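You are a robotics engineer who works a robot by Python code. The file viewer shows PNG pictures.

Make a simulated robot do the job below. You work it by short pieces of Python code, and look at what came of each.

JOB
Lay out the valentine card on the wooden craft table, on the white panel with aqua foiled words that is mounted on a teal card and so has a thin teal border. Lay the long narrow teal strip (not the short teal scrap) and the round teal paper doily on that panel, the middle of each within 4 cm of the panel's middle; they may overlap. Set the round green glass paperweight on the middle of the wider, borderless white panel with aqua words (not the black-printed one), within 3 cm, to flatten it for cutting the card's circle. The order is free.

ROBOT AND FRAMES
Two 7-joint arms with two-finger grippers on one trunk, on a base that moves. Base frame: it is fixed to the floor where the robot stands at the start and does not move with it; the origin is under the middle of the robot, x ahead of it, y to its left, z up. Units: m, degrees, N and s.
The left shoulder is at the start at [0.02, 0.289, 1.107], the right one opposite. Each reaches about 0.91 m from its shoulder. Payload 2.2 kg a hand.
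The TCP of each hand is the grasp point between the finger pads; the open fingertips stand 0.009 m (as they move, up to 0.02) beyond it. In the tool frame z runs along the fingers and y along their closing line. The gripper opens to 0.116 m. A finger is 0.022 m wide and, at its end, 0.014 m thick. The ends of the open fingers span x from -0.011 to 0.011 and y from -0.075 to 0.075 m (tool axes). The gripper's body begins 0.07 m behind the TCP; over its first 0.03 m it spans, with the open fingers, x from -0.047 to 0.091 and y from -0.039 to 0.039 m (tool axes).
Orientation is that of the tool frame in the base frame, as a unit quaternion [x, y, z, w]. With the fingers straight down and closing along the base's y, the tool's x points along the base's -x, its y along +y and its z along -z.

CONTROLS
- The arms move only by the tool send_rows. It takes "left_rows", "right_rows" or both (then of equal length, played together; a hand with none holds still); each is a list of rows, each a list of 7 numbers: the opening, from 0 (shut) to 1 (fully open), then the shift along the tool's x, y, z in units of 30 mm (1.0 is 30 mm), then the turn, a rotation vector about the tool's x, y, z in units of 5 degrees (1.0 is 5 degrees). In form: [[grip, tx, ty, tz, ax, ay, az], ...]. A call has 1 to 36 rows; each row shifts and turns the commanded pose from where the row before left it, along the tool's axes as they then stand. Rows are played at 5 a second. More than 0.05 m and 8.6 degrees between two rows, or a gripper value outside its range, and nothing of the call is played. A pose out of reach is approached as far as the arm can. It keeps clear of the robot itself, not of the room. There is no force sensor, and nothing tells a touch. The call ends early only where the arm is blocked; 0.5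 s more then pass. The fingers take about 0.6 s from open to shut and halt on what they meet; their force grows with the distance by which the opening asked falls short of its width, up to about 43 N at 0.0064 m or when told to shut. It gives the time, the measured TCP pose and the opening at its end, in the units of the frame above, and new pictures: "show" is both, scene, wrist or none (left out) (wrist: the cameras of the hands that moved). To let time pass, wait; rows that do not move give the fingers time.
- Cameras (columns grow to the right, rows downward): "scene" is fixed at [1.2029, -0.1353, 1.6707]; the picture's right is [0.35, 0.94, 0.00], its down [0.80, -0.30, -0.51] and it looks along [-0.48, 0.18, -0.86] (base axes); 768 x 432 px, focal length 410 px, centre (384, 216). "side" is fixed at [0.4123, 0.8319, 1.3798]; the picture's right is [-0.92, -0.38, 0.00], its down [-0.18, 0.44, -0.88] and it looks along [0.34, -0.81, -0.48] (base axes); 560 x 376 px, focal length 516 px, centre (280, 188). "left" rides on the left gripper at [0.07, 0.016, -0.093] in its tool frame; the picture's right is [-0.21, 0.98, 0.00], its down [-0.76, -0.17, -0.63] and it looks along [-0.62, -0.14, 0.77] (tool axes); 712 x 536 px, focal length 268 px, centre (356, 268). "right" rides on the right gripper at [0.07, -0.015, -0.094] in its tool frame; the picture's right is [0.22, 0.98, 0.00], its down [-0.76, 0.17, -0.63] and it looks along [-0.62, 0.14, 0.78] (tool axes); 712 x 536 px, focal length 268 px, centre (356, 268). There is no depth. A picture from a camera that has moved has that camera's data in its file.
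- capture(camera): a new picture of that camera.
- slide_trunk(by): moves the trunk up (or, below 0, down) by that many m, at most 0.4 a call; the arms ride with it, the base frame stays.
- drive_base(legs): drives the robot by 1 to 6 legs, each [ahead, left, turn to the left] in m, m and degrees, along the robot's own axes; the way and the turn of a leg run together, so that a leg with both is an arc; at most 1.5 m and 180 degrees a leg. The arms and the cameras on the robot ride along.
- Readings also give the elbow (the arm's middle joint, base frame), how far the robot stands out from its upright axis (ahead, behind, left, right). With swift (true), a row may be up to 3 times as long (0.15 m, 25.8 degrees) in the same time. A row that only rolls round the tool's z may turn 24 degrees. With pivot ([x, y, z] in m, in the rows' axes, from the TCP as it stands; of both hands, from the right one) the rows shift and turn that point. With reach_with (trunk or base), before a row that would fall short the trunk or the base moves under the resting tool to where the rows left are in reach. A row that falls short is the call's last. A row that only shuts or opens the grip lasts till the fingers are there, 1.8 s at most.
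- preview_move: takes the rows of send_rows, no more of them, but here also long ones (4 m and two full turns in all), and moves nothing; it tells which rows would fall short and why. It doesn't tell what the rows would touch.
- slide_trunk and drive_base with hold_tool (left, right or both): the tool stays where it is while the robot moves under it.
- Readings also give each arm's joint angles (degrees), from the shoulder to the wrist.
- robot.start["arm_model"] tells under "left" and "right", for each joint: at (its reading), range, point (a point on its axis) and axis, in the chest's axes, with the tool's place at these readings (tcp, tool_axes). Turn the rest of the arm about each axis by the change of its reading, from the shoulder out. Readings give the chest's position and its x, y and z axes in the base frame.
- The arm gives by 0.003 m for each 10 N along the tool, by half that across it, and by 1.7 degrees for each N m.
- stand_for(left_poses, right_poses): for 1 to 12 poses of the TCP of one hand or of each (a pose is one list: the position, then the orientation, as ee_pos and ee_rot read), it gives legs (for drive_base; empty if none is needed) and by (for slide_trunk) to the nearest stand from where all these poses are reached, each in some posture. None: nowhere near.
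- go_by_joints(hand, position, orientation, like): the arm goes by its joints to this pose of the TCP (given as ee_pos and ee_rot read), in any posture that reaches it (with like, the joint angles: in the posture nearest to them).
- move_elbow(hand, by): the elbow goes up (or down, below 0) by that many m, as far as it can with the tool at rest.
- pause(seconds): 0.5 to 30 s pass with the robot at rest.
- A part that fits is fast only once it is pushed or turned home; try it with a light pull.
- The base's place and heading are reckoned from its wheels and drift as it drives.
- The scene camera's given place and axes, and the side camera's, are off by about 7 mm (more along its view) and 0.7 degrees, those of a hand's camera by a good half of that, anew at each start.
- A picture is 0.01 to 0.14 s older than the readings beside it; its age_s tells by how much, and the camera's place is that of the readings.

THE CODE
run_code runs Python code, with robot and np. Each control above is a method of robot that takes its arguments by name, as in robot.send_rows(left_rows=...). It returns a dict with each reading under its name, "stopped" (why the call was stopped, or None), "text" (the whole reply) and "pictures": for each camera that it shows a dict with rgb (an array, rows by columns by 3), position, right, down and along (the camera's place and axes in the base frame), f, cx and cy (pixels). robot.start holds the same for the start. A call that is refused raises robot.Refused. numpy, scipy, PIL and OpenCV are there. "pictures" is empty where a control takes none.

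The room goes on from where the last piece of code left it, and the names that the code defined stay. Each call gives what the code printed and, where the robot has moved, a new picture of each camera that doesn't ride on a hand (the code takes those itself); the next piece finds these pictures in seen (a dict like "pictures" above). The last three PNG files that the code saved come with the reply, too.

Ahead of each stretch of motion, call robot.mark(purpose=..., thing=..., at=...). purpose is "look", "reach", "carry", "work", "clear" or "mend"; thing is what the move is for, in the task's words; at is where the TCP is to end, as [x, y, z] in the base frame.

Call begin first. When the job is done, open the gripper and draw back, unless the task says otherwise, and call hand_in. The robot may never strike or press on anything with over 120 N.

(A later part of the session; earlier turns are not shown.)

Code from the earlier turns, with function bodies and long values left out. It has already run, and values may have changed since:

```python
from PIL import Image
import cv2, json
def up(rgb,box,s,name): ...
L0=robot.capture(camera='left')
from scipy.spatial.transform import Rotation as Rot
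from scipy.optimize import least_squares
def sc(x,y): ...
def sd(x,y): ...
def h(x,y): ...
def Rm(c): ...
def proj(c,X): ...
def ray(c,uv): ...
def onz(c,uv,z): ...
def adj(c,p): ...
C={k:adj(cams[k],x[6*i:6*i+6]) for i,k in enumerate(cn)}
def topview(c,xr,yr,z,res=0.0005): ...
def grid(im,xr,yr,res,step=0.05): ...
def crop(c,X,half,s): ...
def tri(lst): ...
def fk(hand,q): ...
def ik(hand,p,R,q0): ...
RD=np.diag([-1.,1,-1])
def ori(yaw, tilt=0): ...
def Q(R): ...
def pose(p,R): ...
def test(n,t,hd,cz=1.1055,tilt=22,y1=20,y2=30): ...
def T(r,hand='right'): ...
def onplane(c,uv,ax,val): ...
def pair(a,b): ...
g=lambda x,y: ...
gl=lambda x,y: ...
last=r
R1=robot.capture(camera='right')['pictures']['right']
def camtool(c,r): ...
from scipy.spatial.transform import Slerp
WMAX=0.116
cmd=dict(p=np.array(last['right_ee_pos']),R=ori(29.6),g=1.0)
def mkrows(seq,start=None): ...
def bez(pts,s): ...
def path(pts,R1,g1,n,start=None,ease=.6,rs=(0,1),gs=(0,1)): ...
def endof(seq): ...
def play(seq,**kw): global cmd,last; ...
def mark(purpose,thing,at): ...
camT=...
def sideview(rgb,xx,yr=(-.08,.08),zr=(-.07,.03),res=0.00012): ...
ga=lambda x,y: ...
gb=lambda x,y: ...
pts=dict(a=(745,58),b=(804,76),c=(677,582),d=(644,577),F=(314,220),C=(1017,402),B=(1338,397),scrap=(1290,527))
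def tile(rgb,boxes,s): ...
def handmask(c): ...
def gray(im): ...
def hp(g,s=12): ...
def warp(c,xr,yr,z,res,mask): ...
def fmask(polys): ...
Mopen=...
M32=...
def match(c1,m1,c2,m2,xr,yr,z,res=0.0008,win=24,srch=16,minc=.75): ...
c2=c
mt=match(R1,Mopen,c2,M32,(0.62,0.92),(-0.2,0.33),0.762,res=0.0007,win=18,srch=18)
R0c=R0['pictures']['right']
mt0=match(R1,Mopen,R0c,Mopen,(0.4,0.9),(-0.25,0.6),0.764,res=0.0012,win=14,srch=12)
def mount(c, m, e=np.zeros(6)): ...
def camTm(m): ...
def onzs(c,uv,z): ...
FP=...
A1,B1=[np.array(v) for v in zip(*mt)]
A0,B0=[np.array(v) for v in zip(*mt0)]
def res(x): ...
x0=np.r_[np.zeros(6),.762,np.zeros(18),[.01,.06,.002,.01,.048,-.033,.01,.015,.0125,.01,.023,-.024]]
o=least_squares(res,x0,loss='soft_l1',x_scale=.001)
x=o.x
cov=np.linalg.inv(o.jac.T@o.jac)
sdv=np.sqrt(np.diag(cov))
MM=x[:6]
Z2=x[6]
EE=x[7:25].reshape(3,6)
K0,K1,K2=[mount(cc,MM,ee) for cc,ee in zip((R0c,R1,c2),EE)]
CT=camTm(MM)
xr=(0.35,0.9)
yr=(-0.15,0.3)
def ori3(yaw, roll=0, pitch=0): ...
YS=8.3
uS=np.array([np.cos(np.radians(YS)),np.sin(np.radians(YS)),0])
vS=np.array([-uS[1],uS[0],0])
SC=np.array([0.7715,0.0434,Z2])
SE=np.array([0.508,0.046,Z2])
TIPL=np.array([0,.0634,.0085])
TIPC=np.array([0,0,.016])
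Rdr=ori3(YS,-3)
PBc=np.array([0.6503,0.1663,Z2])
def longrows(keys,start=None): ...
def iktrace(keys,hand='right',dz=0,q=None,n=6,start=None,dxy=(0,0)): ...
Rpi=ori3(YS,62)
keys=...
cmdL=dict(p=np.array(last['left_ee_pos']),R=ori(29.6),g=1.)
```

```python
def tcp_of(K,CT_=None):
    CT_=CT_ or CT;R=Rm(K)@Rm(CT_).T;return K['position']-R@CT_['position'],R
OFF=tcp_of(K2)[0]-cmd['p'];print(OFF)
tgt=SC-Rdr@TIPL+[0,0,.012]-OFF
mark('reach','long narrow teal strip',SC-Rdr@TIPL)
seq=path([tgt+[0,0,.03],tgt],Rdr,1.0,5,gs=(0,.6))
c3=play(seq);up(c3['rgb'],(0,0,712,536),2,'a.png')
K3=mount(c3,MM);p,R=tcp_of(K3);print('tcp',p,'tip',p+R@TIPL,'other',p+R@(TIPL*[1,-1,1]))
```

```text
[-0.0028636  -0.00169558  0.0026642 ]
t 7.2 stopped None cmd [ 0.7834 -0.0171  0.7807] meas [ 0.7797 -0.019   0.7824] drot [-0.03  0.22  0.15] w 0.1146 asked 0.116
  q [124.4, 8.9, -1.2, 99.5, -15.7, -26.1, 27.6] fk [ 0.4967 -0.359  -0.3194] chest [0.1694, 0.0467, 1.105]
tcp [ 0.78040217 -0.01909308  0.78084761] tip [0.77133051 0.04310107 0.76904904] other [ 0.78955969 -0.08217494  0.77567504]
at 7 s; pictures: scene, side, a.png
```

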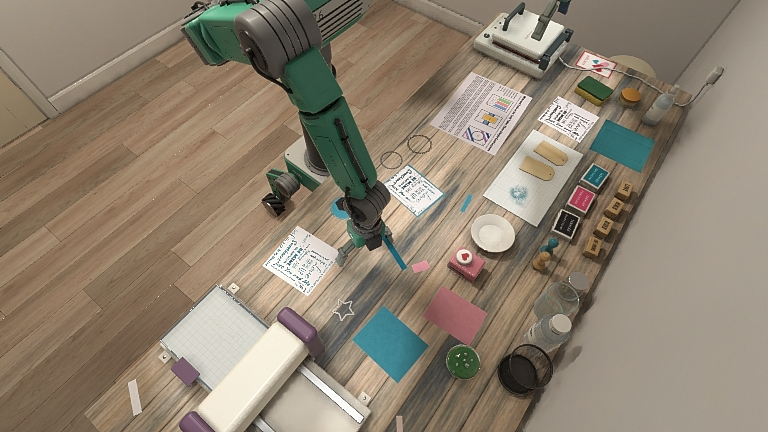

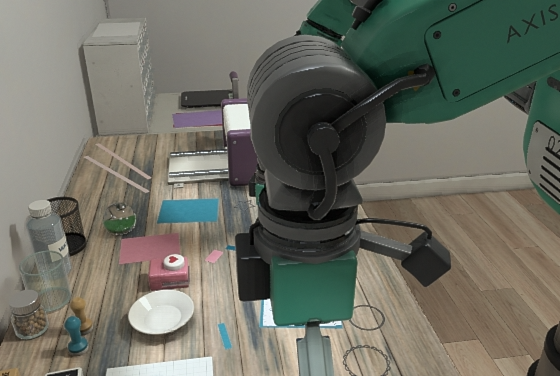

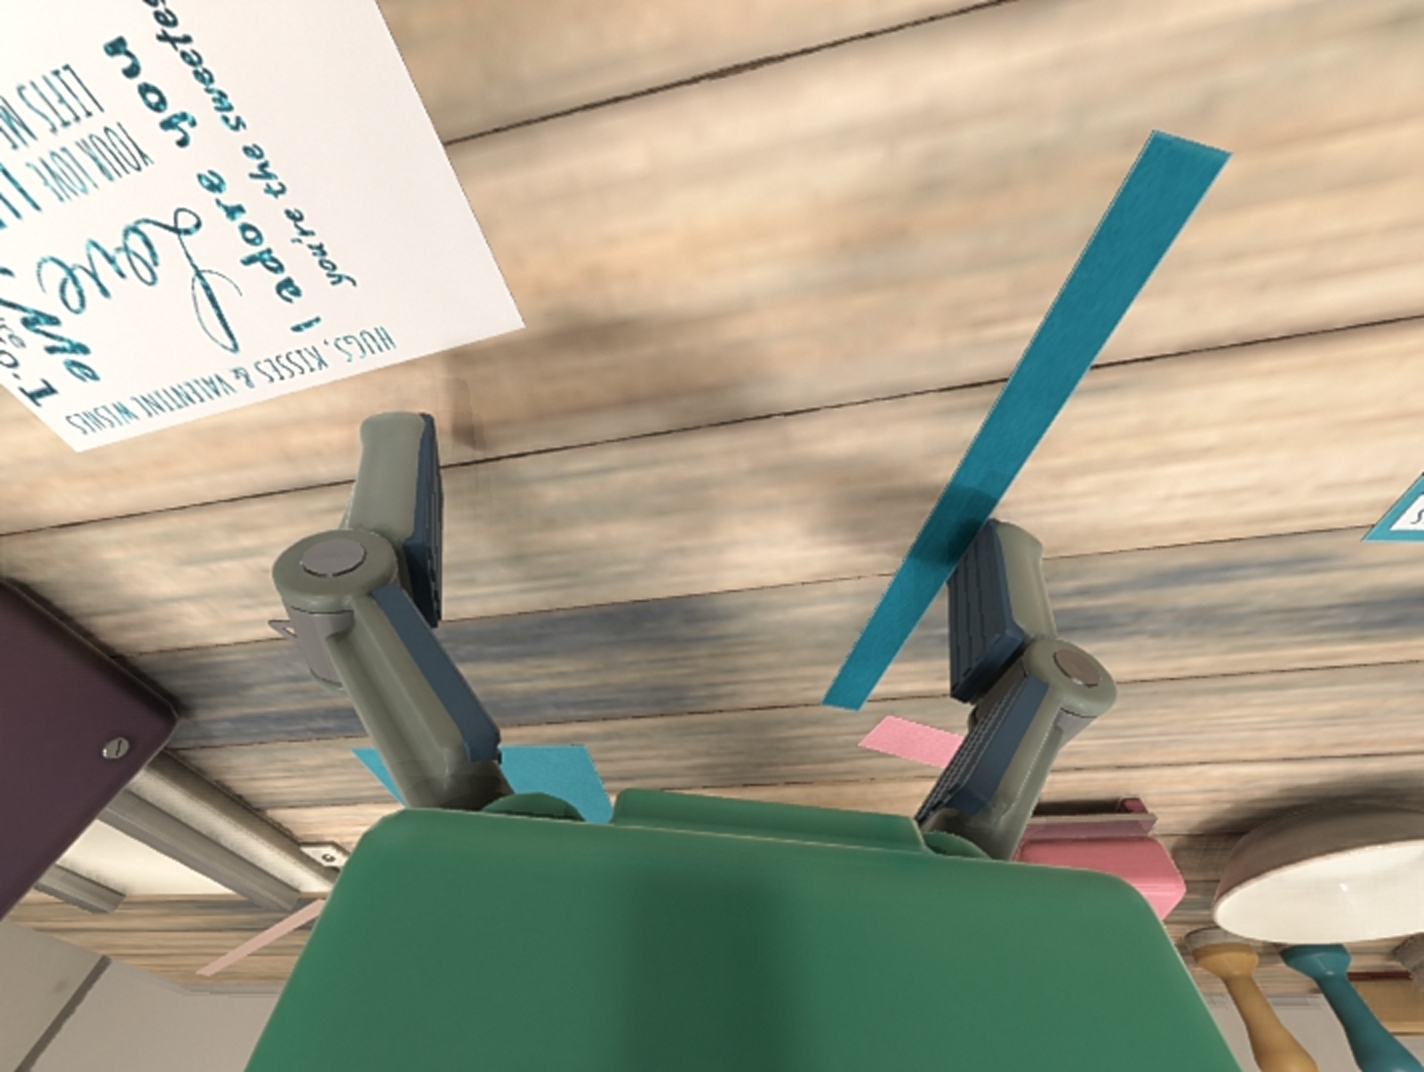

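```python
def locate(K,mask,refs,xr,yr,res=.0005,win=20,srch=14,verbose=True,prior=(.004,.5)):
    K=dict(K);K00=dict(K)
    for it in range(2):
        Xs=[];U=[]
        for Kr,mr in refs:
            for a,b in match(Kr,mr,K,mask,xr,yr,Z2,res=res,win=win,srch=srch):
                Xs.append(onz(Kr,a,Z2));U.append(b)
        Xs=np.array(Xs);U=np.array(U)
        f=lambda e:np.r_[((proj(adj(K00,e),Xs)-U)/.4).ravel(),e[:3]/prior[0],e[3:]/np.radians(prior[1])]
        o=least_squares(f,np.zeros(6),loss='soft_l1',x_scale=.001);K=adj(K00,o.x)
    if verbose: print('n',len(U),'shift',(o.x[:3]*1000).round(2),np.degrees(o.x[3:]).round(2),'rms',np.sqrt(np.mean(o.fun**2)).round(2),'sd',(np.sqrt(np.diag(np.linalg.inv(o.jac.T@o.jac)))[:3]*1000).round(2))
    return K
K3=locate(mount(c3,MM),Mopen,[(K2,M32)],(.66,.92),(-.2,.2))
def tips(K,y=.0634,z=.0079,CT_=None):
    p,R=tcp_of(K,CT_);print('tcp',p.round(4),'drot',Rot.from_matrix(cmd['R'].T@R).as_rotvec(degrees=True).round(2),'tip+',(p+R@[0,y,z]).round(4),'tip-',(p+R@[0,-y,z]).round(4),'Z',round(Z2,4))
tips(K3)
for uv in[(1153,130),(1232,153),(858,711),(821,705)]: print(onz(K3,h(*uv),Z2).round(4))
```

```text
n 50 shift [-0.94 -0.46  2.19] [ 0.2   0.02 -0.06] rms 1.97 sd [0.13 0.11 0.09]
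tcp [ 0.7795 -0.0193  0.7831] drot [-0.2   0.13  0.08] tip+ [0.7704 0.043  0.7721] tip- [ 0.7885 -0.0823  0.7783] Z 0.7595
[0.6884 0.0236 0.7595]
[0.6862 0.0385 0.7595]
[0.8551 0.0627 0.7595]
[0.8573 0.0488 0.7595]
at 7 s; pictures: none, as the robot has not moved
```

```python
tgt=cmd['p']+[0.0005,0.0003,-.0135]
seq=path([tgt],Rdr,1.0,3,ease=.8)
c4=play(seq);up(c4['rgb'],(0,0,712,536),2,'a.png')
K4=locate(mount(c4,MM),Mopen,[(K3,Mopen)],(.66,.92),(-.2,.16),res=.0004);tips(K4)
print('moved',(tcp_of(K4)[0]-tcp_of(K3)[0])*1000)
up(c4['rgb'],(450,235,550,335),10,'b.png')
```

```text
t 8.3 stopped None cmd [ 0.7839 -0.0168  0.7672] meas [ 0.7815 -0.0177  0.7728] drot [-1.17  0.13 -0.19] w 0.1152 asked 0.116
  q [122.9, 9.7, -0.5, 98.4, -15.6, -25.2, 26.9] fk [ 0.5011 -0.3566 -0.3292] chest [0.168, 0.0467, 1.1066]
n 90 shift [-0.29 -0.49  1.81] [0.12 0.05 0.  ] rms 2.72 sd [0.07 0.08 0.05]
tcp [ 0.7805 -0.0163  0.7737] drot [-1.16  0.07 -0.21] tip+ [0.7712 0.0461 0.7638] tip- [ 0.7899 -0.0792  0.7678] Z 0.7595
moved [ 1.0869963   3.00918362 -9.40691211]
at 8 s; pictures: scene, side, a.png, b.png
```

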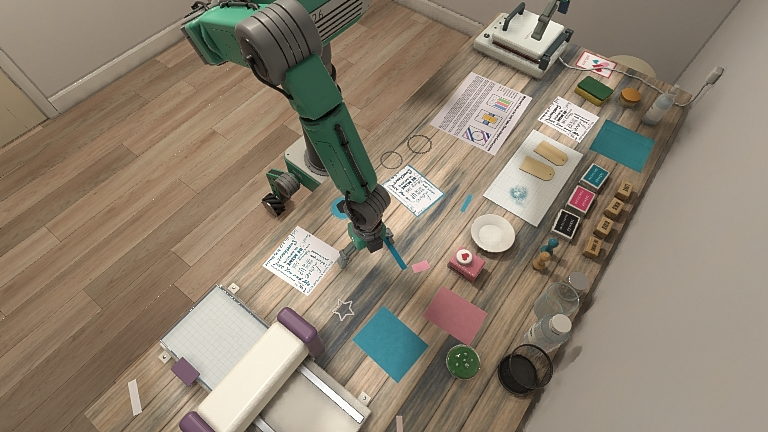

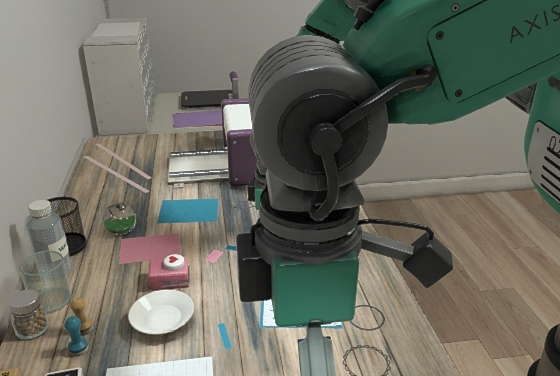

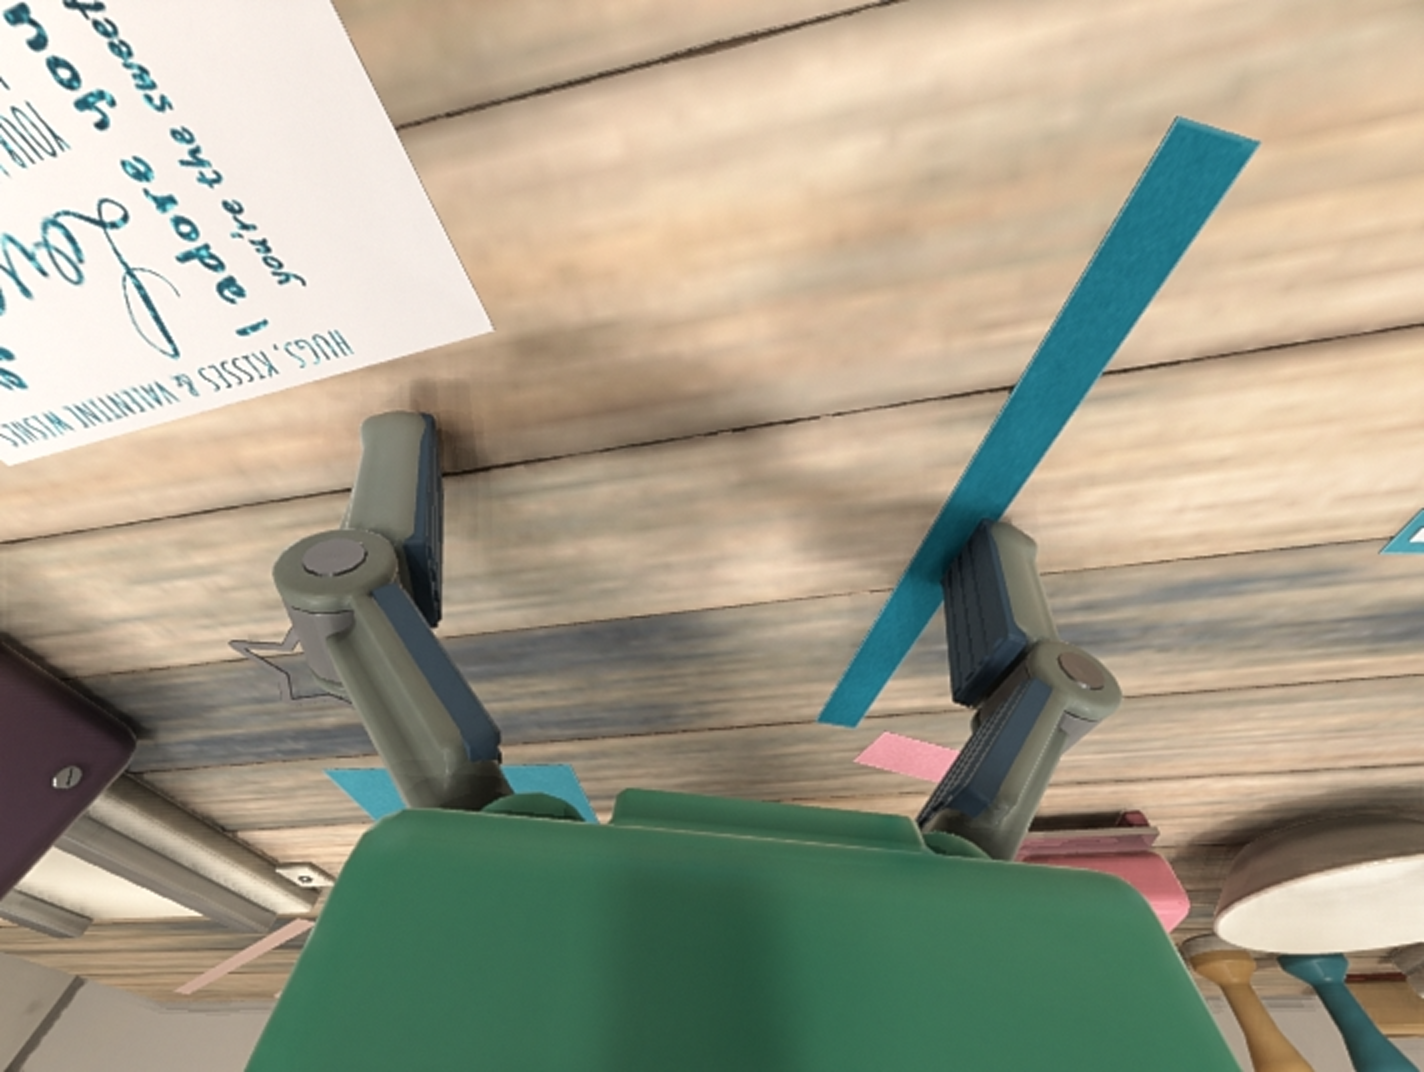

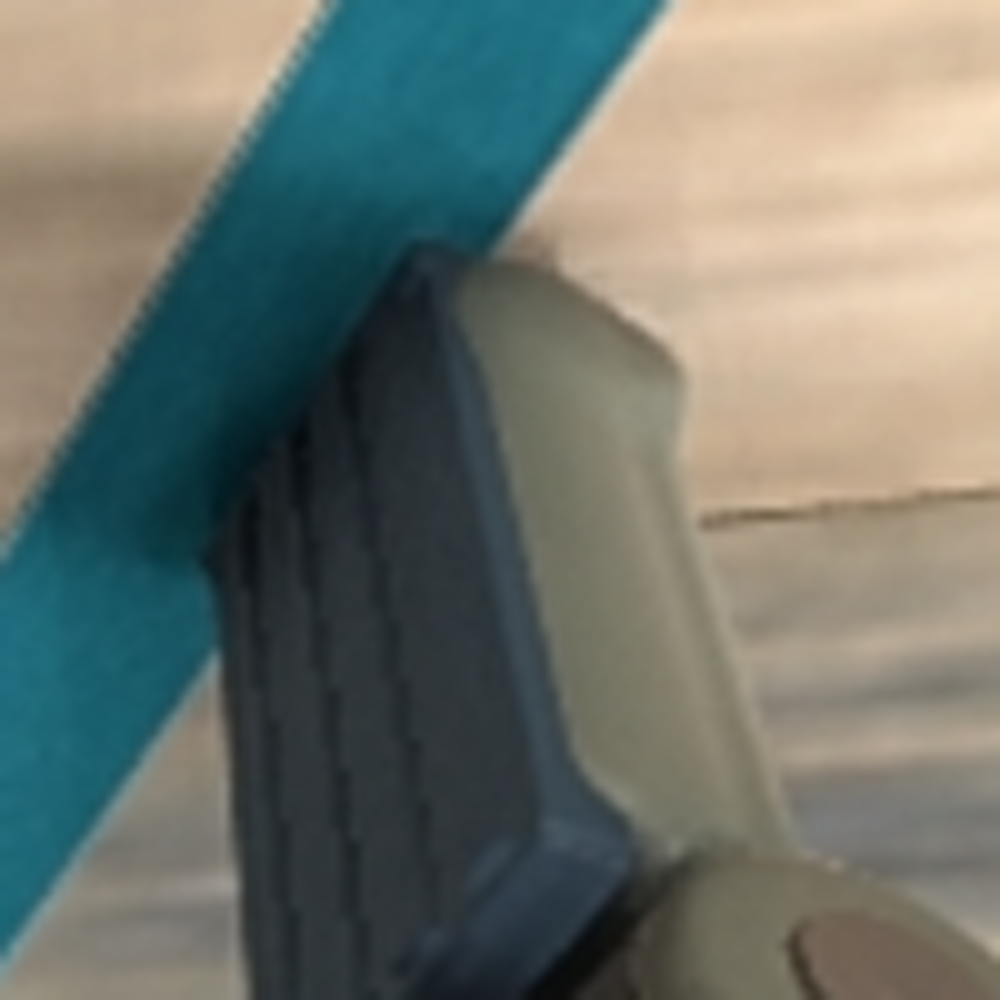

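```python
mark('carry','long narrow teal strip',SE-Rdr@TIPL)
tgt=cmd['p']+[-.12,.006,.0018]
seq=path([cmd['p']+[-.004,0,.0018],cmd['p']+[-.008,0.0,.0018],tgt],Rdr,1.0,8,ease=.6)
c5=play(seq);up(c5['rgb'],(0,0,712,536),2,'a.png')
up(c5['rgb'],(450,235,550,335),10,'b.png')
```

```text
t 10.2 stopped None cmd [ 0.6639 -0.0108  0.769 ] meas [ 0.6629 -0.0107  0.7719] drot [-0.93  0.04  0.27] w 0.1144 asked 0.116
  q [128.7, -0.3, 0.2, 120.2, -12.1, -9.3, 33.8] fk [ 0.3994 -0.2939 -0.3297] chest [0.1682, 0.0468, 1.1065]
at 10 s; pictures: scene, side, a.png, b.png
```

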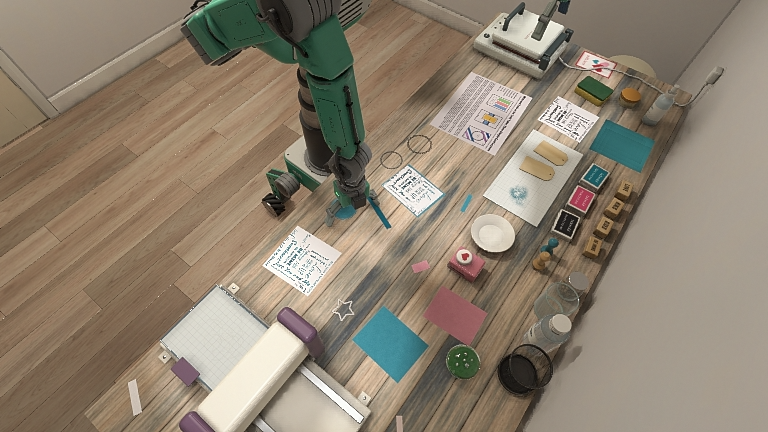

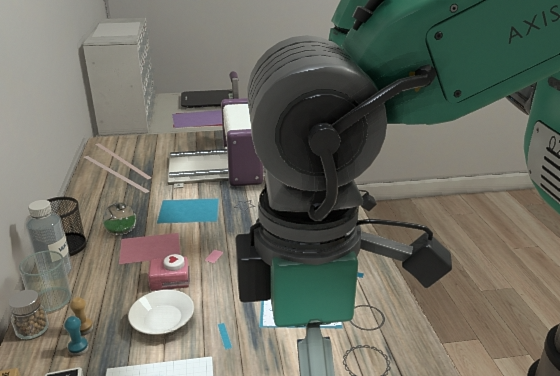

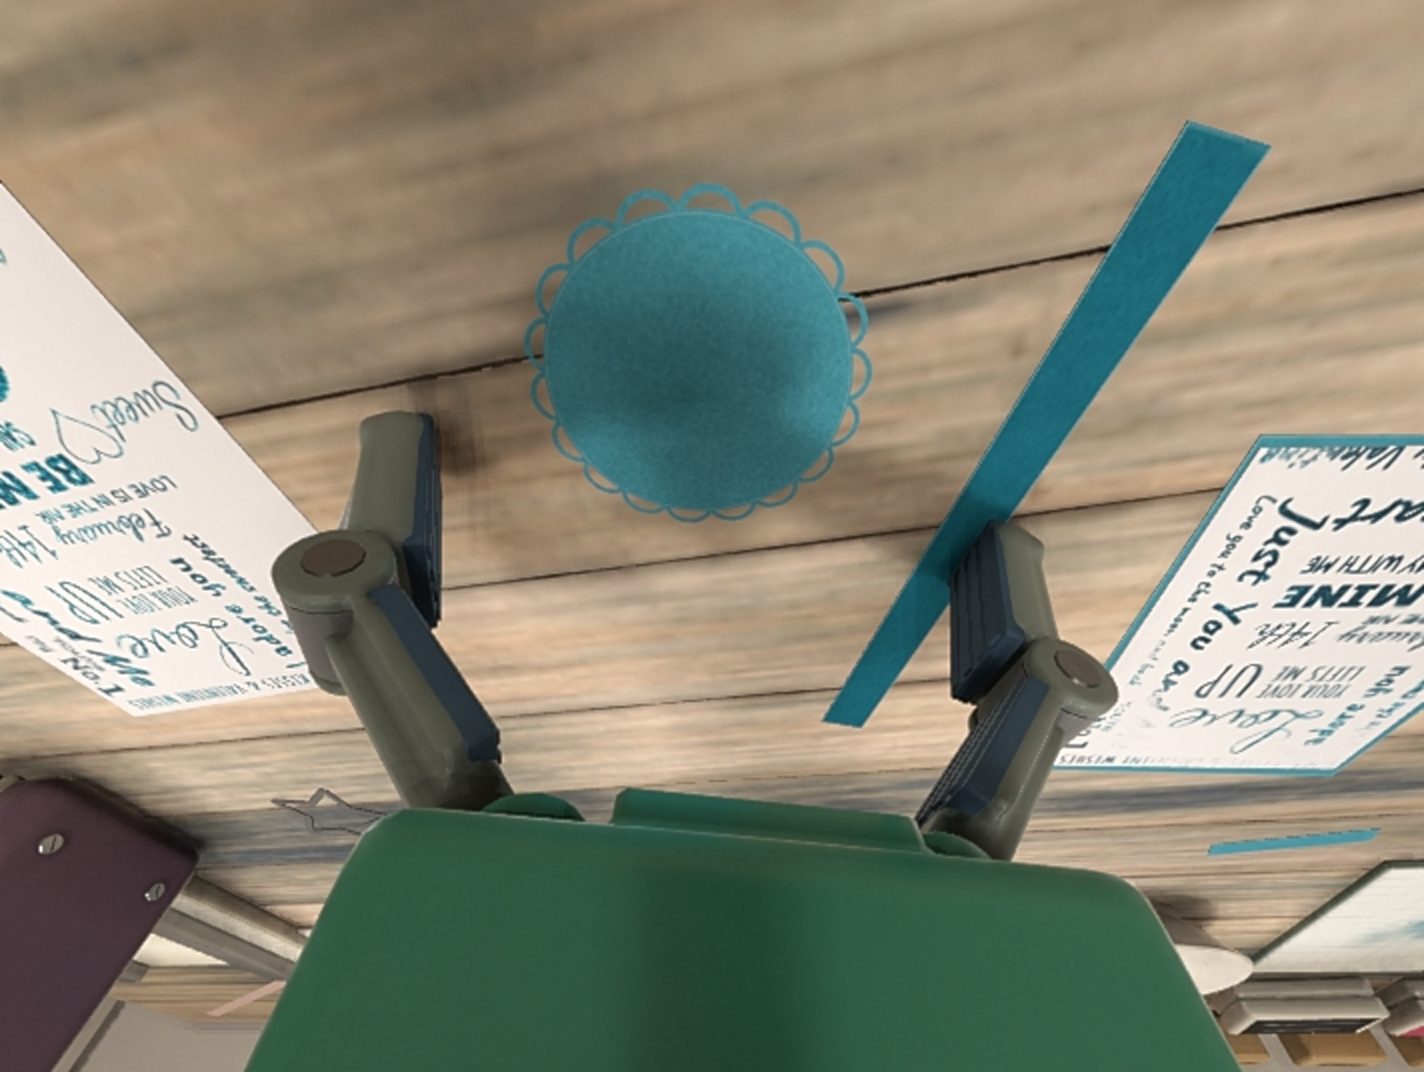

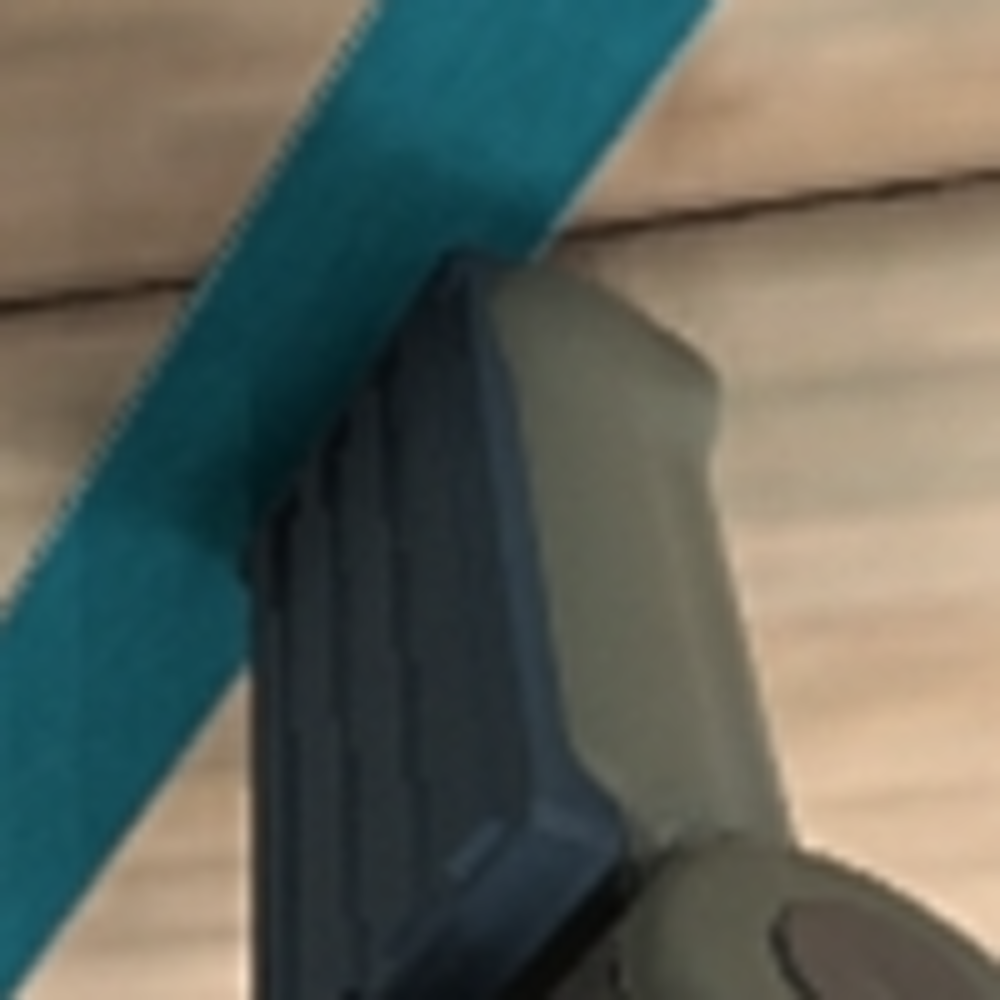

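```python
Mo5=Mopen.copy();cv2.fillPoly(Mo5,[np.array([(590,50),(645,70),(435,372),(400,365)],np.int32)],0)
Mo3=Mopen.copy();cv2.fillPoly(Mo3,[np.array([(570,50),(640,70),(435,372),(400,360)],np.int32)],0)
M32s=M32.copy();cv2.fillPoly(M32s,[np.array([(365,20),(410,30),(345,298),(315,295)],np.int32)],0)
Mo1=Mopen.copy();cv2.fillPoly(Mo1,[np.array([(249,138),(266,146),(231,232),(217,226)],np.int32)],0)
K5=mount(c5,MM)
PICS=[R0c,R1,c2,c3,c4,c5]
pairs=[(1,2,mt),(1,0,mt0),(2,3,match(K2,M32,K3,Mopen,(.66,.92),(-.2,.2),Z2,res=.0005,win=20,srch=10)),(3,4,match(K3,Mopen,K4,Mopen,(.66,.92),(-.2,.2),Z2,res=.0004,win=20,srch=10)),
 (1,5,match(K1,Mo1,K5,Mo5,(.55,.85),(-.22,.22),Z2,res=.0006,win=18,srch=14)),(2,5,match(K2,M32s,K5,Mo5,(.62,.85),(-.22,.22),Z2,res=.0005,win=20,srch=16))]
print([len(p[2]) for p in pairs])
pairs=[(i,j,*[np.array(v) for v in zip(*m)]) for i,j,m in pairs]
NP=len(PICS)
def res(x):
    m=x[:6];z=x[6];e=x[7:7+6*NP].reshape(NP,6);fp=x[7+6*NP:].reshape(4,3)
    ks=[mount(cc,m,ee) for cc,ee in zip(PICS,e)];r=[]
    for i,j,A,B in pairs:
        if ks[i]['position'][2]<ks[j]['position'][2] or j==0: i,j,A,B=j,i,B,A
        r.append(((proj(ks[i],onzs(ks[j],B,z))-A)/.5).ravel())
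    ct=camTm(m)
    for (hw,y,zz),o in zip(fp,FP):
        r.append(((proj(ct,np.array([[hw,y,zz],[-hw,y,zz],[hw,-y,zz],[-hw,-y,zz]]))-np.array(o))/.6).ravel())
    r.append([(fp[2,1]*2-.0317)/.002,(fp[0,2]-.008)/.0015,(fp[0,0]-.0106)/.0005])
    for k in(4,5):
        p,R=tcp_of(ks[k],ct);r.append([((p+R@[0,fp[0,1],fp[0,2]+.0005])[2]-z-.0003)/.0004])
    r+=[m[:3]/.0028,m[3:]/np.radians(.28)]
    for i,ee in enumerate(e):
        r+=[ee[:3]/([.004,.004,.001] if i==0 else .001),ee[3:]/np.radians([.12,.12,.5] if i==0 else .12)]
    return np.concatenate(r)
x0=np.r_[MM,.762,np.zeros(6*NP),[.01,.06,.002,.01,.048,-.033,.01,.015,.0125,.01,.023,-.024]]
o=least_squares(res,x0,loss='soft_l1',x_scale=.001);x=o.x;cov=np.linalg.inv(o.jac.T@o.jac);sdv=np.sqrt(np.diag(cov))
print('mount',x[:3].round(4),np.degrees(x[3:6]).round(2),sdv[:3].round(4));print('z',x[6],sdv[6],'rms',np.sqrt(np.mean(o.fun**2)))
EE=x[7:7+6*NP].reshape(NP,6)
for ee in EE: print(ee[:3].round(4),np.degrees(ee[3:]).round(2))
FPt=x[7+6*NP:].reshape(4,3);print(FPt.round(4))
MM=x[:6];Z2=x[6];K0,K1,K2,K3,K4,K5=[mount(cc,MM,ee) for cc,ee in zip(PICS,EE)];CT=camTm(MM)
tips(K5,FPt[0,1],FPt[0,2])
st=np.array([onz(K5,h(*uv),Z2) for uv in[(1187,121),(1271,147),(861,728),(822,721)]]);print(st.round(4),st.mean(0))
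for n,uv in dict(A=(773,309),B=(712,457),C=(601,420),D=(643,260),doily=(474,167),r1=(764,237)).items(): print(n,onz(K1,h(*uv),Z2).round(4))
for uv in[(740,33),(1000,100),(1420,202)]: print('edge',onz(K1,h(*uv),Z2).round(4))
xr=(0.58,0.70);yr=(-0.085,0.035)
Image.fromarray(grid(topview(K5,xr,yr,Z2,0.00012),xr,yr,0.00012,.01)).save('a.png')
xr=(0.38,0.62);yr=(-0.15,0.2)
Image.fromarray(np.vstack([grid(topview(k,xr,yr,Z2,0.0005),xr,yr,0.0005,.02) for k in (K1,K0,C['scene'])])).save('b.png')
```

```text
[99, 131, 50, 91, 81, 24]
mount [ 0.0041 -0.0018 -0.002 ] [0.09 0.35 0.13] [0.0004 0.0002 0.0016]
z 0.7608163091635968 0.0016985126092946441 rms 0.9841704003763438
[-0.0047 -0.0029 -0.0001] [ 0.    0.21 -0.55]
[ 0.0002  0.0001 -0.0004] [-0.02 -0.05  0.01]
[ 0.0002  0.0009 -0.001 ] [-0.03 -0.08  0.03]
[-0.0003 -0.0001  0.0011] [ 0.13  0.01 -0.07]
[ 0.0004 -0.0001  0.0007] [ 0.05  0.05 -0.01]
[-0.0002 -0.0006 -0.0001] [-0.03 -0.02  0.05]
[[ 0.011   0.0653  0.0086]
 [ 0.0105  0.052  -0.0288]
 [ 0.0108  0.0161  0.0183]
 [ 0.0102  0.0243 -0.0207]]
tcp [ 0.6627 -0.011   0.7726] drot [-0.77 -0.03  0.28] tip+ [0.6536 0.0533 0.7615] tip- [ 0.6718 -0.0759  0.7666] Z 0.7608
[[0.5687 0.0304 0.7608]
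 [0.5667 0.0453 0.7608]
 [0.7348 0.069  0.7608]
 [0.7364 0.0545 0.7608]] [0.65164927 0.04979704 0.76081631]
A [0.5635 0.1885 0.7608]
B [0.6946 0.2417 0.7608]
C [0.7327 0.1423 0.7608]
D [0.6037 0.0914 0.7608]
doily [ 0.6344 -0.0285  0.7608]
r1 [0.533  0.1476 0.7608]
edge [0.4663 0.0597 0.7608]
edge [0.3786 0.2043 0.7608]
edge [0.2114 0.474  0.7608]
at 10 s; pictures: a.png, b.png
```

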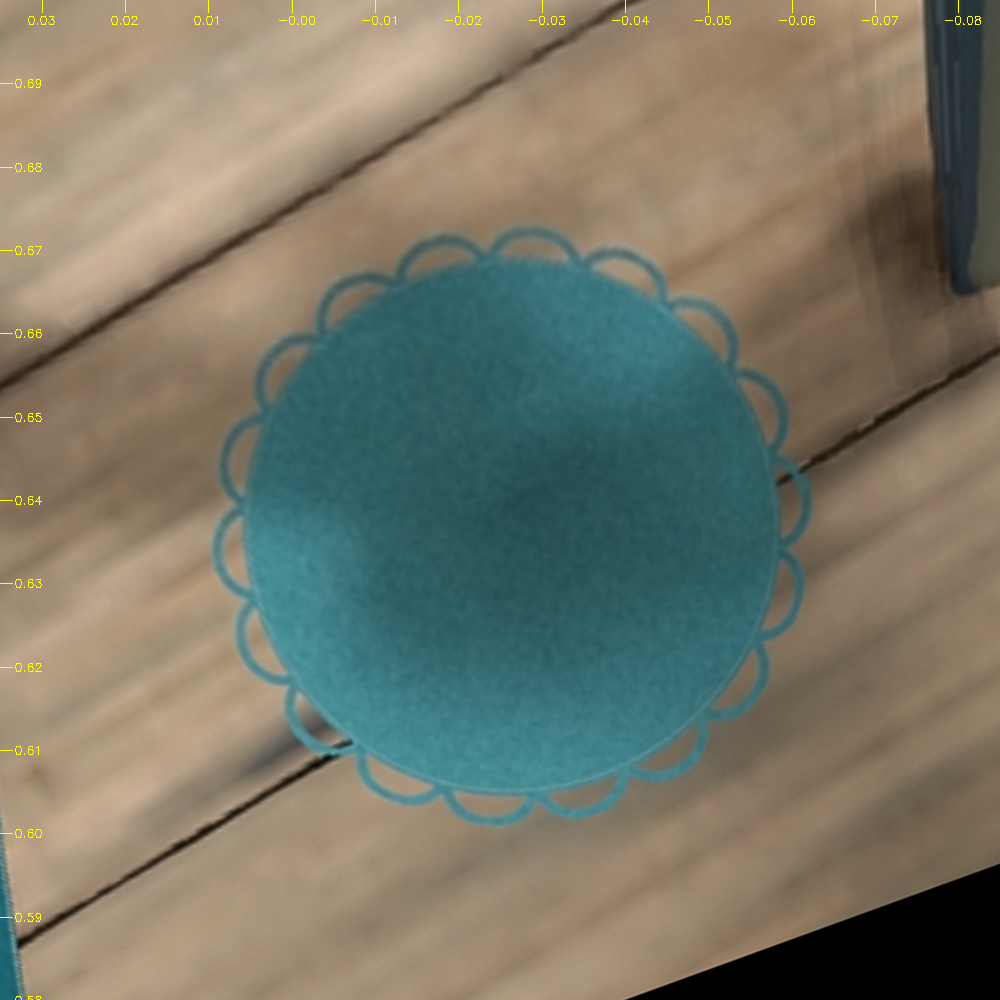

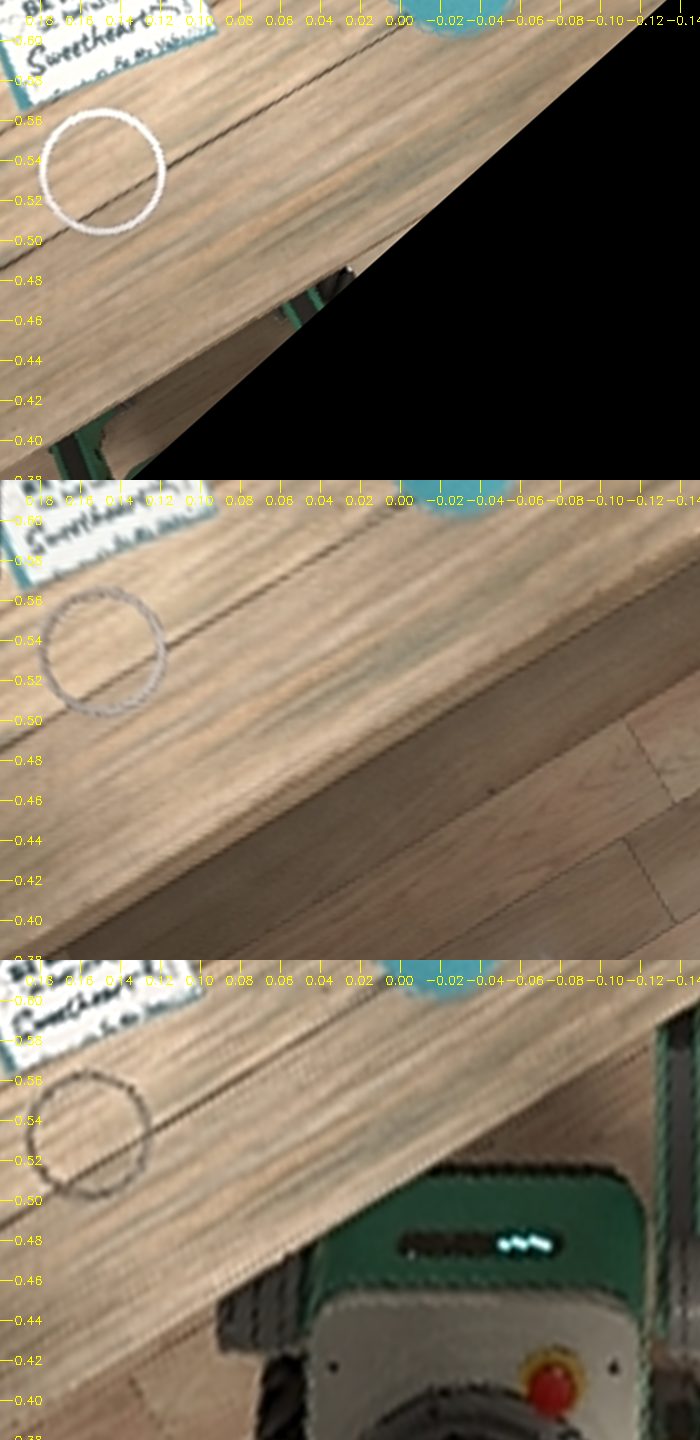

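```python
CMD={'right':cmd,'left':dict(p=np.array([0.5061,0.5646,1.0705]),R=ori(29.6),g=1.)}
def play2(right=None,left=None,**kw):
    global last,cmd
    a={}
    if right: a['right_rows']=mkrows(right,CMD['right'])
    if left: a['left_rows']=mkrows(left,CMD['left'])
    r=robot.send_rows(**a,**kw);last=r;print('t',r['time'],'stopped',r['stopped'],'chest',r['chest position'])
    if r['stopped']: print(r['text'])
    for hnd,s in(('right',right),('left',left)):
        if s: CMD[hnd]=endof(s)
        p,R=T(r,hnd);cm=CMD[hnd]
        print(' ',hnd,'cmd',cm['p'].round(4),'meas',p,'drot',np.degrees(Rot.from_matrix(cm['R'].T@R).as_rotvec()).round(2),'w',r[hnd+'_width'],'asked',round(cm['g']*WMAX,4),r[hnd+'_joint angles'])
    cmd=CMD['right']
    return robot.capture(camera='right')['pictures']['right'],robot.capture(camera='left')['pictures']['left']
def prev(right=None,left=None):
    a={}
    if right: a['right_rows']=mkrows(right,CMD['right'])
    if left: a['left_rows']=mkrows(left,CMD['left'])
    print(robot.preview_move(**a)['text'])
def ppath(hand,tip,pts,R1,g1,n,start=None,**kw):
    # path of a point 'tip' (tool axes) of the hand
    s=start or CMD[hand];s2=dict(p=s['p']+s['R']@tip,R=s['R'],g=s['g'])
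    return [(p-R@tip,R,g) for p,R,g in path(pts,R1,g1,n,start=s2,**kw)]
def uv_(yaw): return np.array([np.cos(np.radians(yaw)),np.sin(np.radians(yaw)),0]),np.array([-np.sin(np.radians(yaw)),np.cos(np.radians(yaw)),0])
TIPL=np.array([0,.0653,.0088]);TIPC=np.array([0,0,.0155])
Sf=np.array([.511,.029,Z2]);u22,v22=uv_(22)
tipc=cmd['p']+cmd['R']@TIPL
dS=Sf-np.array([0.65165,0.0498,Z2])
N=16
seqR=ppath('right',TIPL,[tipc+dS],ori3(22,-3),1.,N-3,rs=(.35,1));seqR+=[seqR[-1]]*3
RL=ori3(22,-58);Pp=Sf-.068*u22
pre=Pp-RL@(TIPC+[0,0,.055])
seqL=path([CMD['left']['p']+[-.06,-.2,-.03],pre-RL@[0,0,.12],pre],RL,.35,N,start=CMD['left'],rs=(0,.85),ease=.55)
print(pre);prev(seqR,seqL)
```

```text
[0.42555475 0.05896066 0.79817562]
every row is in reach
at 10 s; pictures: scene, side
```

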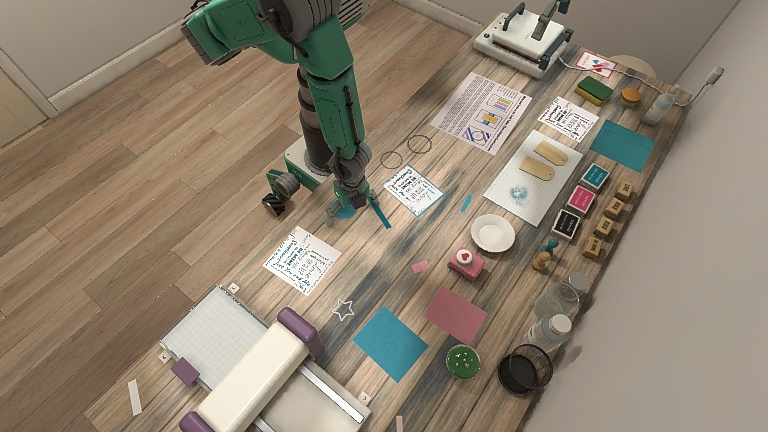

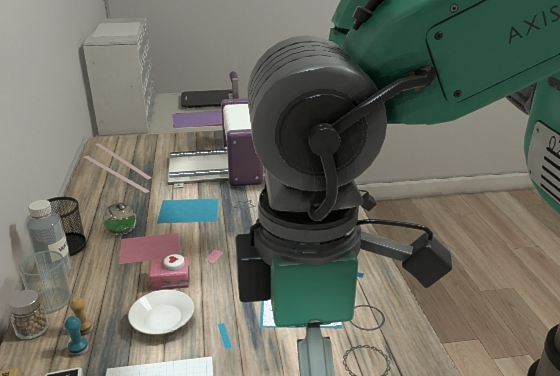

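```python
NE=np.array([.855,.5186,0]);N0=.4296
def handpts(g):
    w=g*WMAX/2;out=[]
    for s in(-1,1):
        for x_ in(-.011,.011):
            out+=[[x_,s*(w+.014+.008*g),.016],[x_,s*w,.02],[x_,s*(.036+.55*w),-.025-.012*g]]
        for x_ in(-.047,.091): out+=[[x_,s*.039,-.07],[x_,s*.039,-.10]]
    for a in np.arange(0,6.28,.5): out.append([.065*np.cos(a),.065*np.sin(a),-.2])
    return np.array(out)
def clearance(seq):
    o=[]
    for p,R,g in seq:
        X=p+handpts(g)@R.T;dz=X[:,2]-Z2;dn=N0-X@NE
        o.append(np.where((dz>0)&(dn>0),np.hypot(dz,dn),np.maximum(dz,dn)).min())
    return np.round(o,3)
print(clearance(seqL));print(clearance([(Pp+[0,0,.002]-RL@TIPC,RL,g_) for g_ in(.35,0)]))
if clearance(seqL).min()>.015:
    mark('carry','long narrow teal strip',seqR[-1][0])
    c6,l6=play2(seqR,seqL)
    up(c6['rgb'],(0,0,712,536),2,'a.png');up(l6['rgb'],(0,0,712,536),2,'b.png')
```

```text
[0.284 0.276 0.264 0.248 0.229 0.207 0.183 0.157 0.131 0.105 0.08  0.057
 0.036 0.023 0.02  0.021]
[0.014 0.014]
t 14.2 stopped None chest [0.1679, 0.0465, 1.1065]
  right cmd [ 0.5382 -0.0276  0.769 ] meas [ 0.5351 -0.0279  0.7723] drot [-0.91  0.06  0.21] w 0.1144 asked 0.116 [131.2, -12.3, 5.3, 140.3, -12.3, 9.7, 32.6]
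  left cmd [0.4256 0.059  0.7982] meas [0.4212 0.0585 0.8021] drot [-0.02  0.26  0.11] w 0.0386 asked 0.0406 [85.1, 11.6, 57.8, 125.2, 3.8, 21.7, -18.0]
at 15 s; pictures: scene, side, a.png, b.png
```

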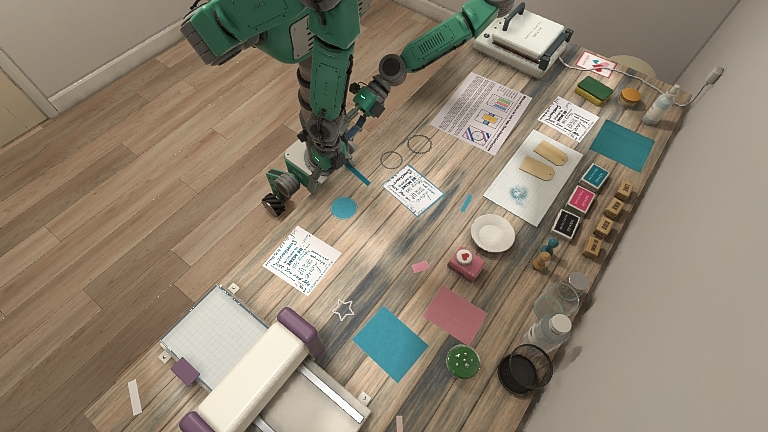

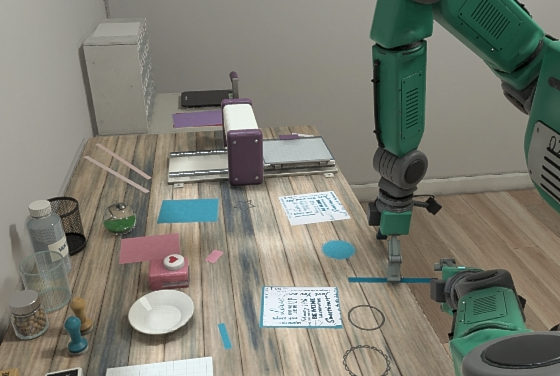

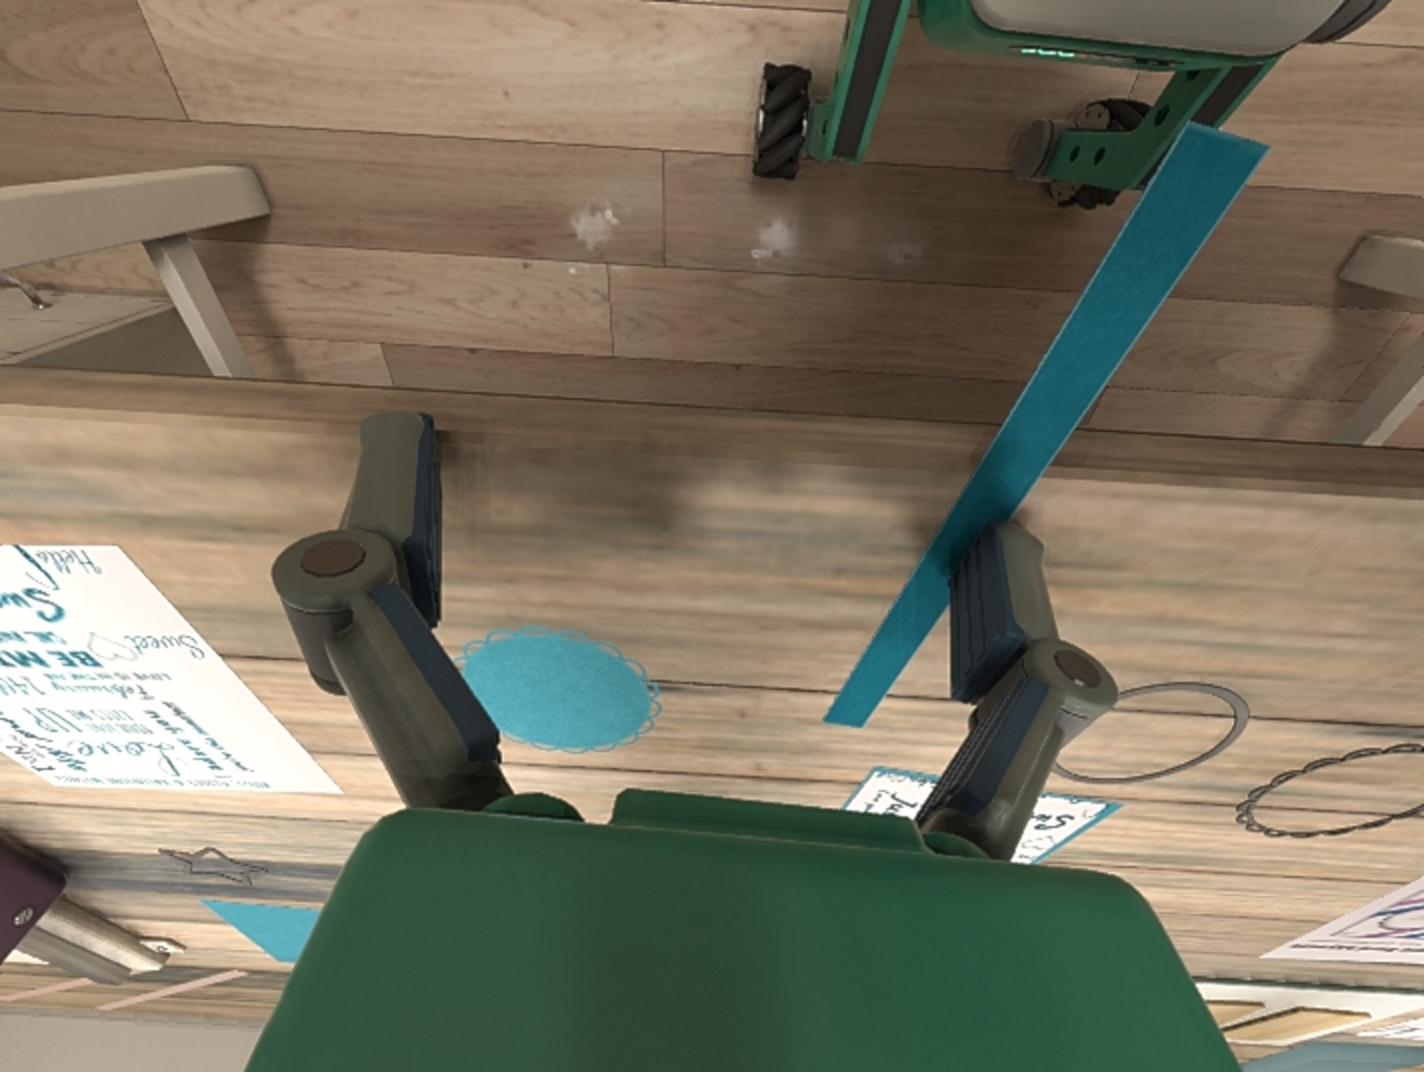

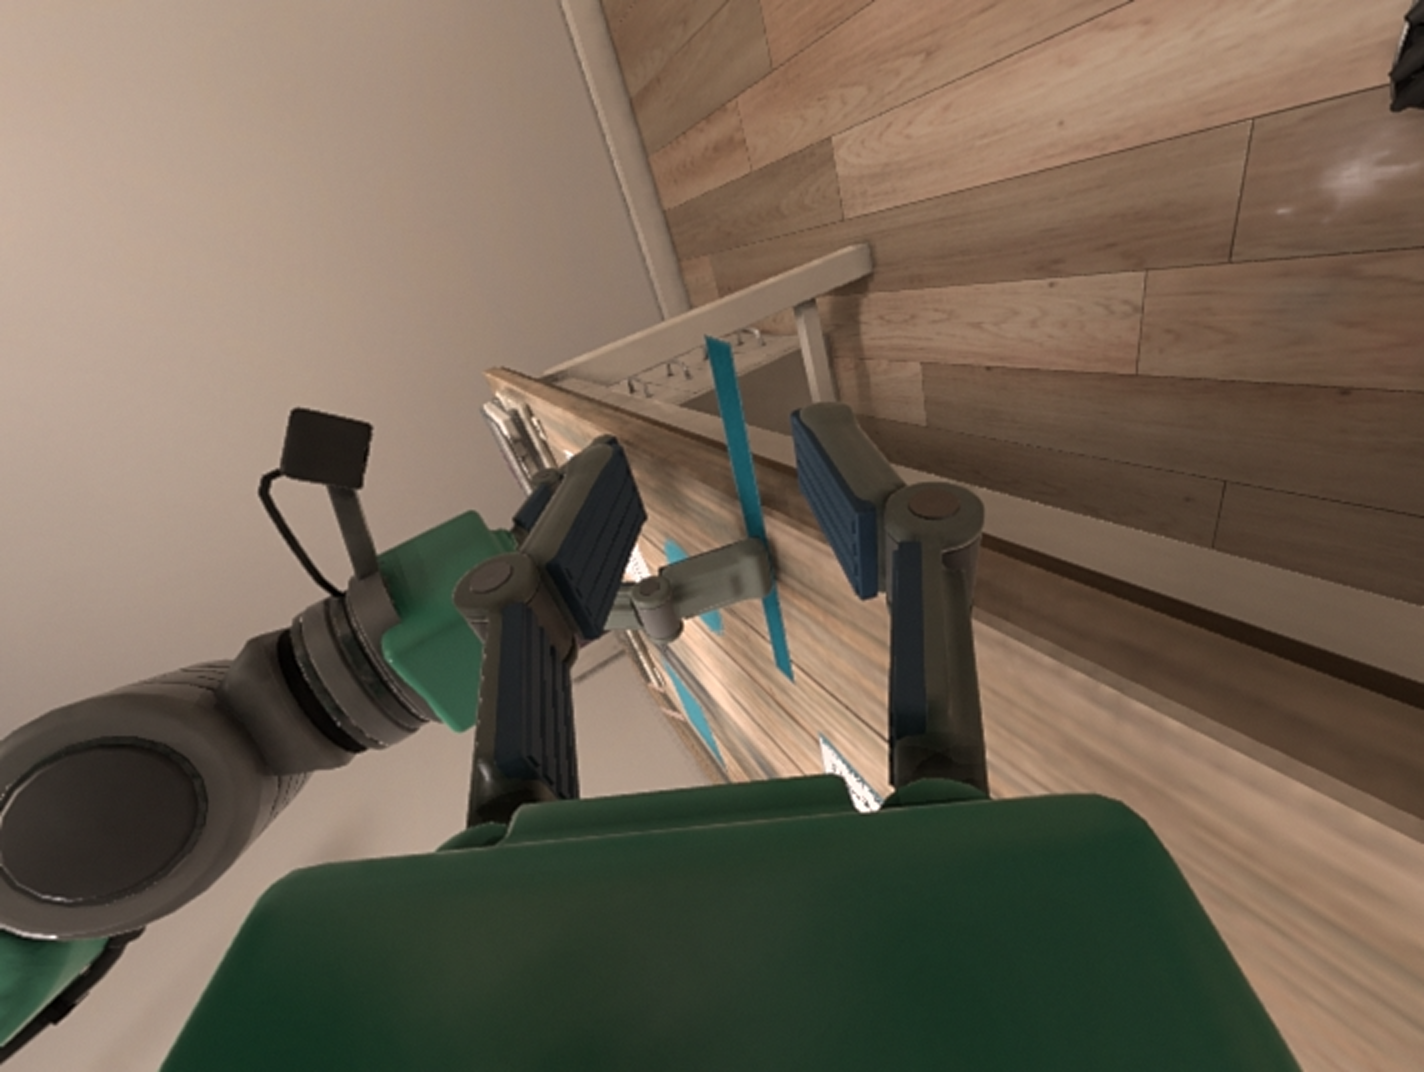

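```python
L0c=L0['pictures']['left']
up(l6['rgb'],(265,160,445,350),6,'a.png')
im=np.hstack([cv2.resize(np.ascontiguousarray(L0c['rgb'][y:y+120,x:x+80]),None,fx=8,fy=8,interpolation=cv2.INTER_CUBIC) for x,y in((175,235),(485,190))]);Image.fromarray(im).save('b.png')
K6=mount(c6,MM);tips(K6,FPt[0,1],FPt[0,2])
st6=np.array([onz(K6,h(*uv),Z2) for uv in[(1187,122),(1270,147),(861,728),(822,721)]]);print(st6.round(4),st6.mean(0))
for uv in[(0,404),(700,447),(1420,498)]:
    X=onz(K6,h(*uv),Z2);print('edge',X.round(4),X@NE)
print(camtool(l6,last) if False else '')
pL,RLm=T(last,'left');print((RLm.T@(l6['position']-pL)).round(4),(RLm.T@Rm(l6)).T.round(4))
```

```text
tcp [ 0.5353 -0.0272  0.7727] drot [-0.89 -0.   -0.01] tip+ [0.511  0.033  0.7617] tip- [ 0.5599 -0.0879  0.7665] Z 0.7608
[[ 0.4341 -0.0094  0.7608]
 [ 0.4285  0.0043  0.7608]
 [ 0.5862  0.068   0.7608]
 [ 0.5912  0.0544  0.7608]] [0.50999678 0.0293292  0.76081631]
edge [ 0.6084 -0.1757  0.7608] 0.42910775346866564
edge [ 0.5257 -0.04    0.7608] 0.4287417549379142
edge [0.4406 0.103  0.7608] 0.43011805468088626

[ 0.0707  0.0141 -0.0933] [[-0.2133  0.977  -0.0015]
 [-0.7572 -0.1662 -0.6318]
 [-0.6175 -0.1336  0.7752]]
at 15 s; pictures: a.png, b.png
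```

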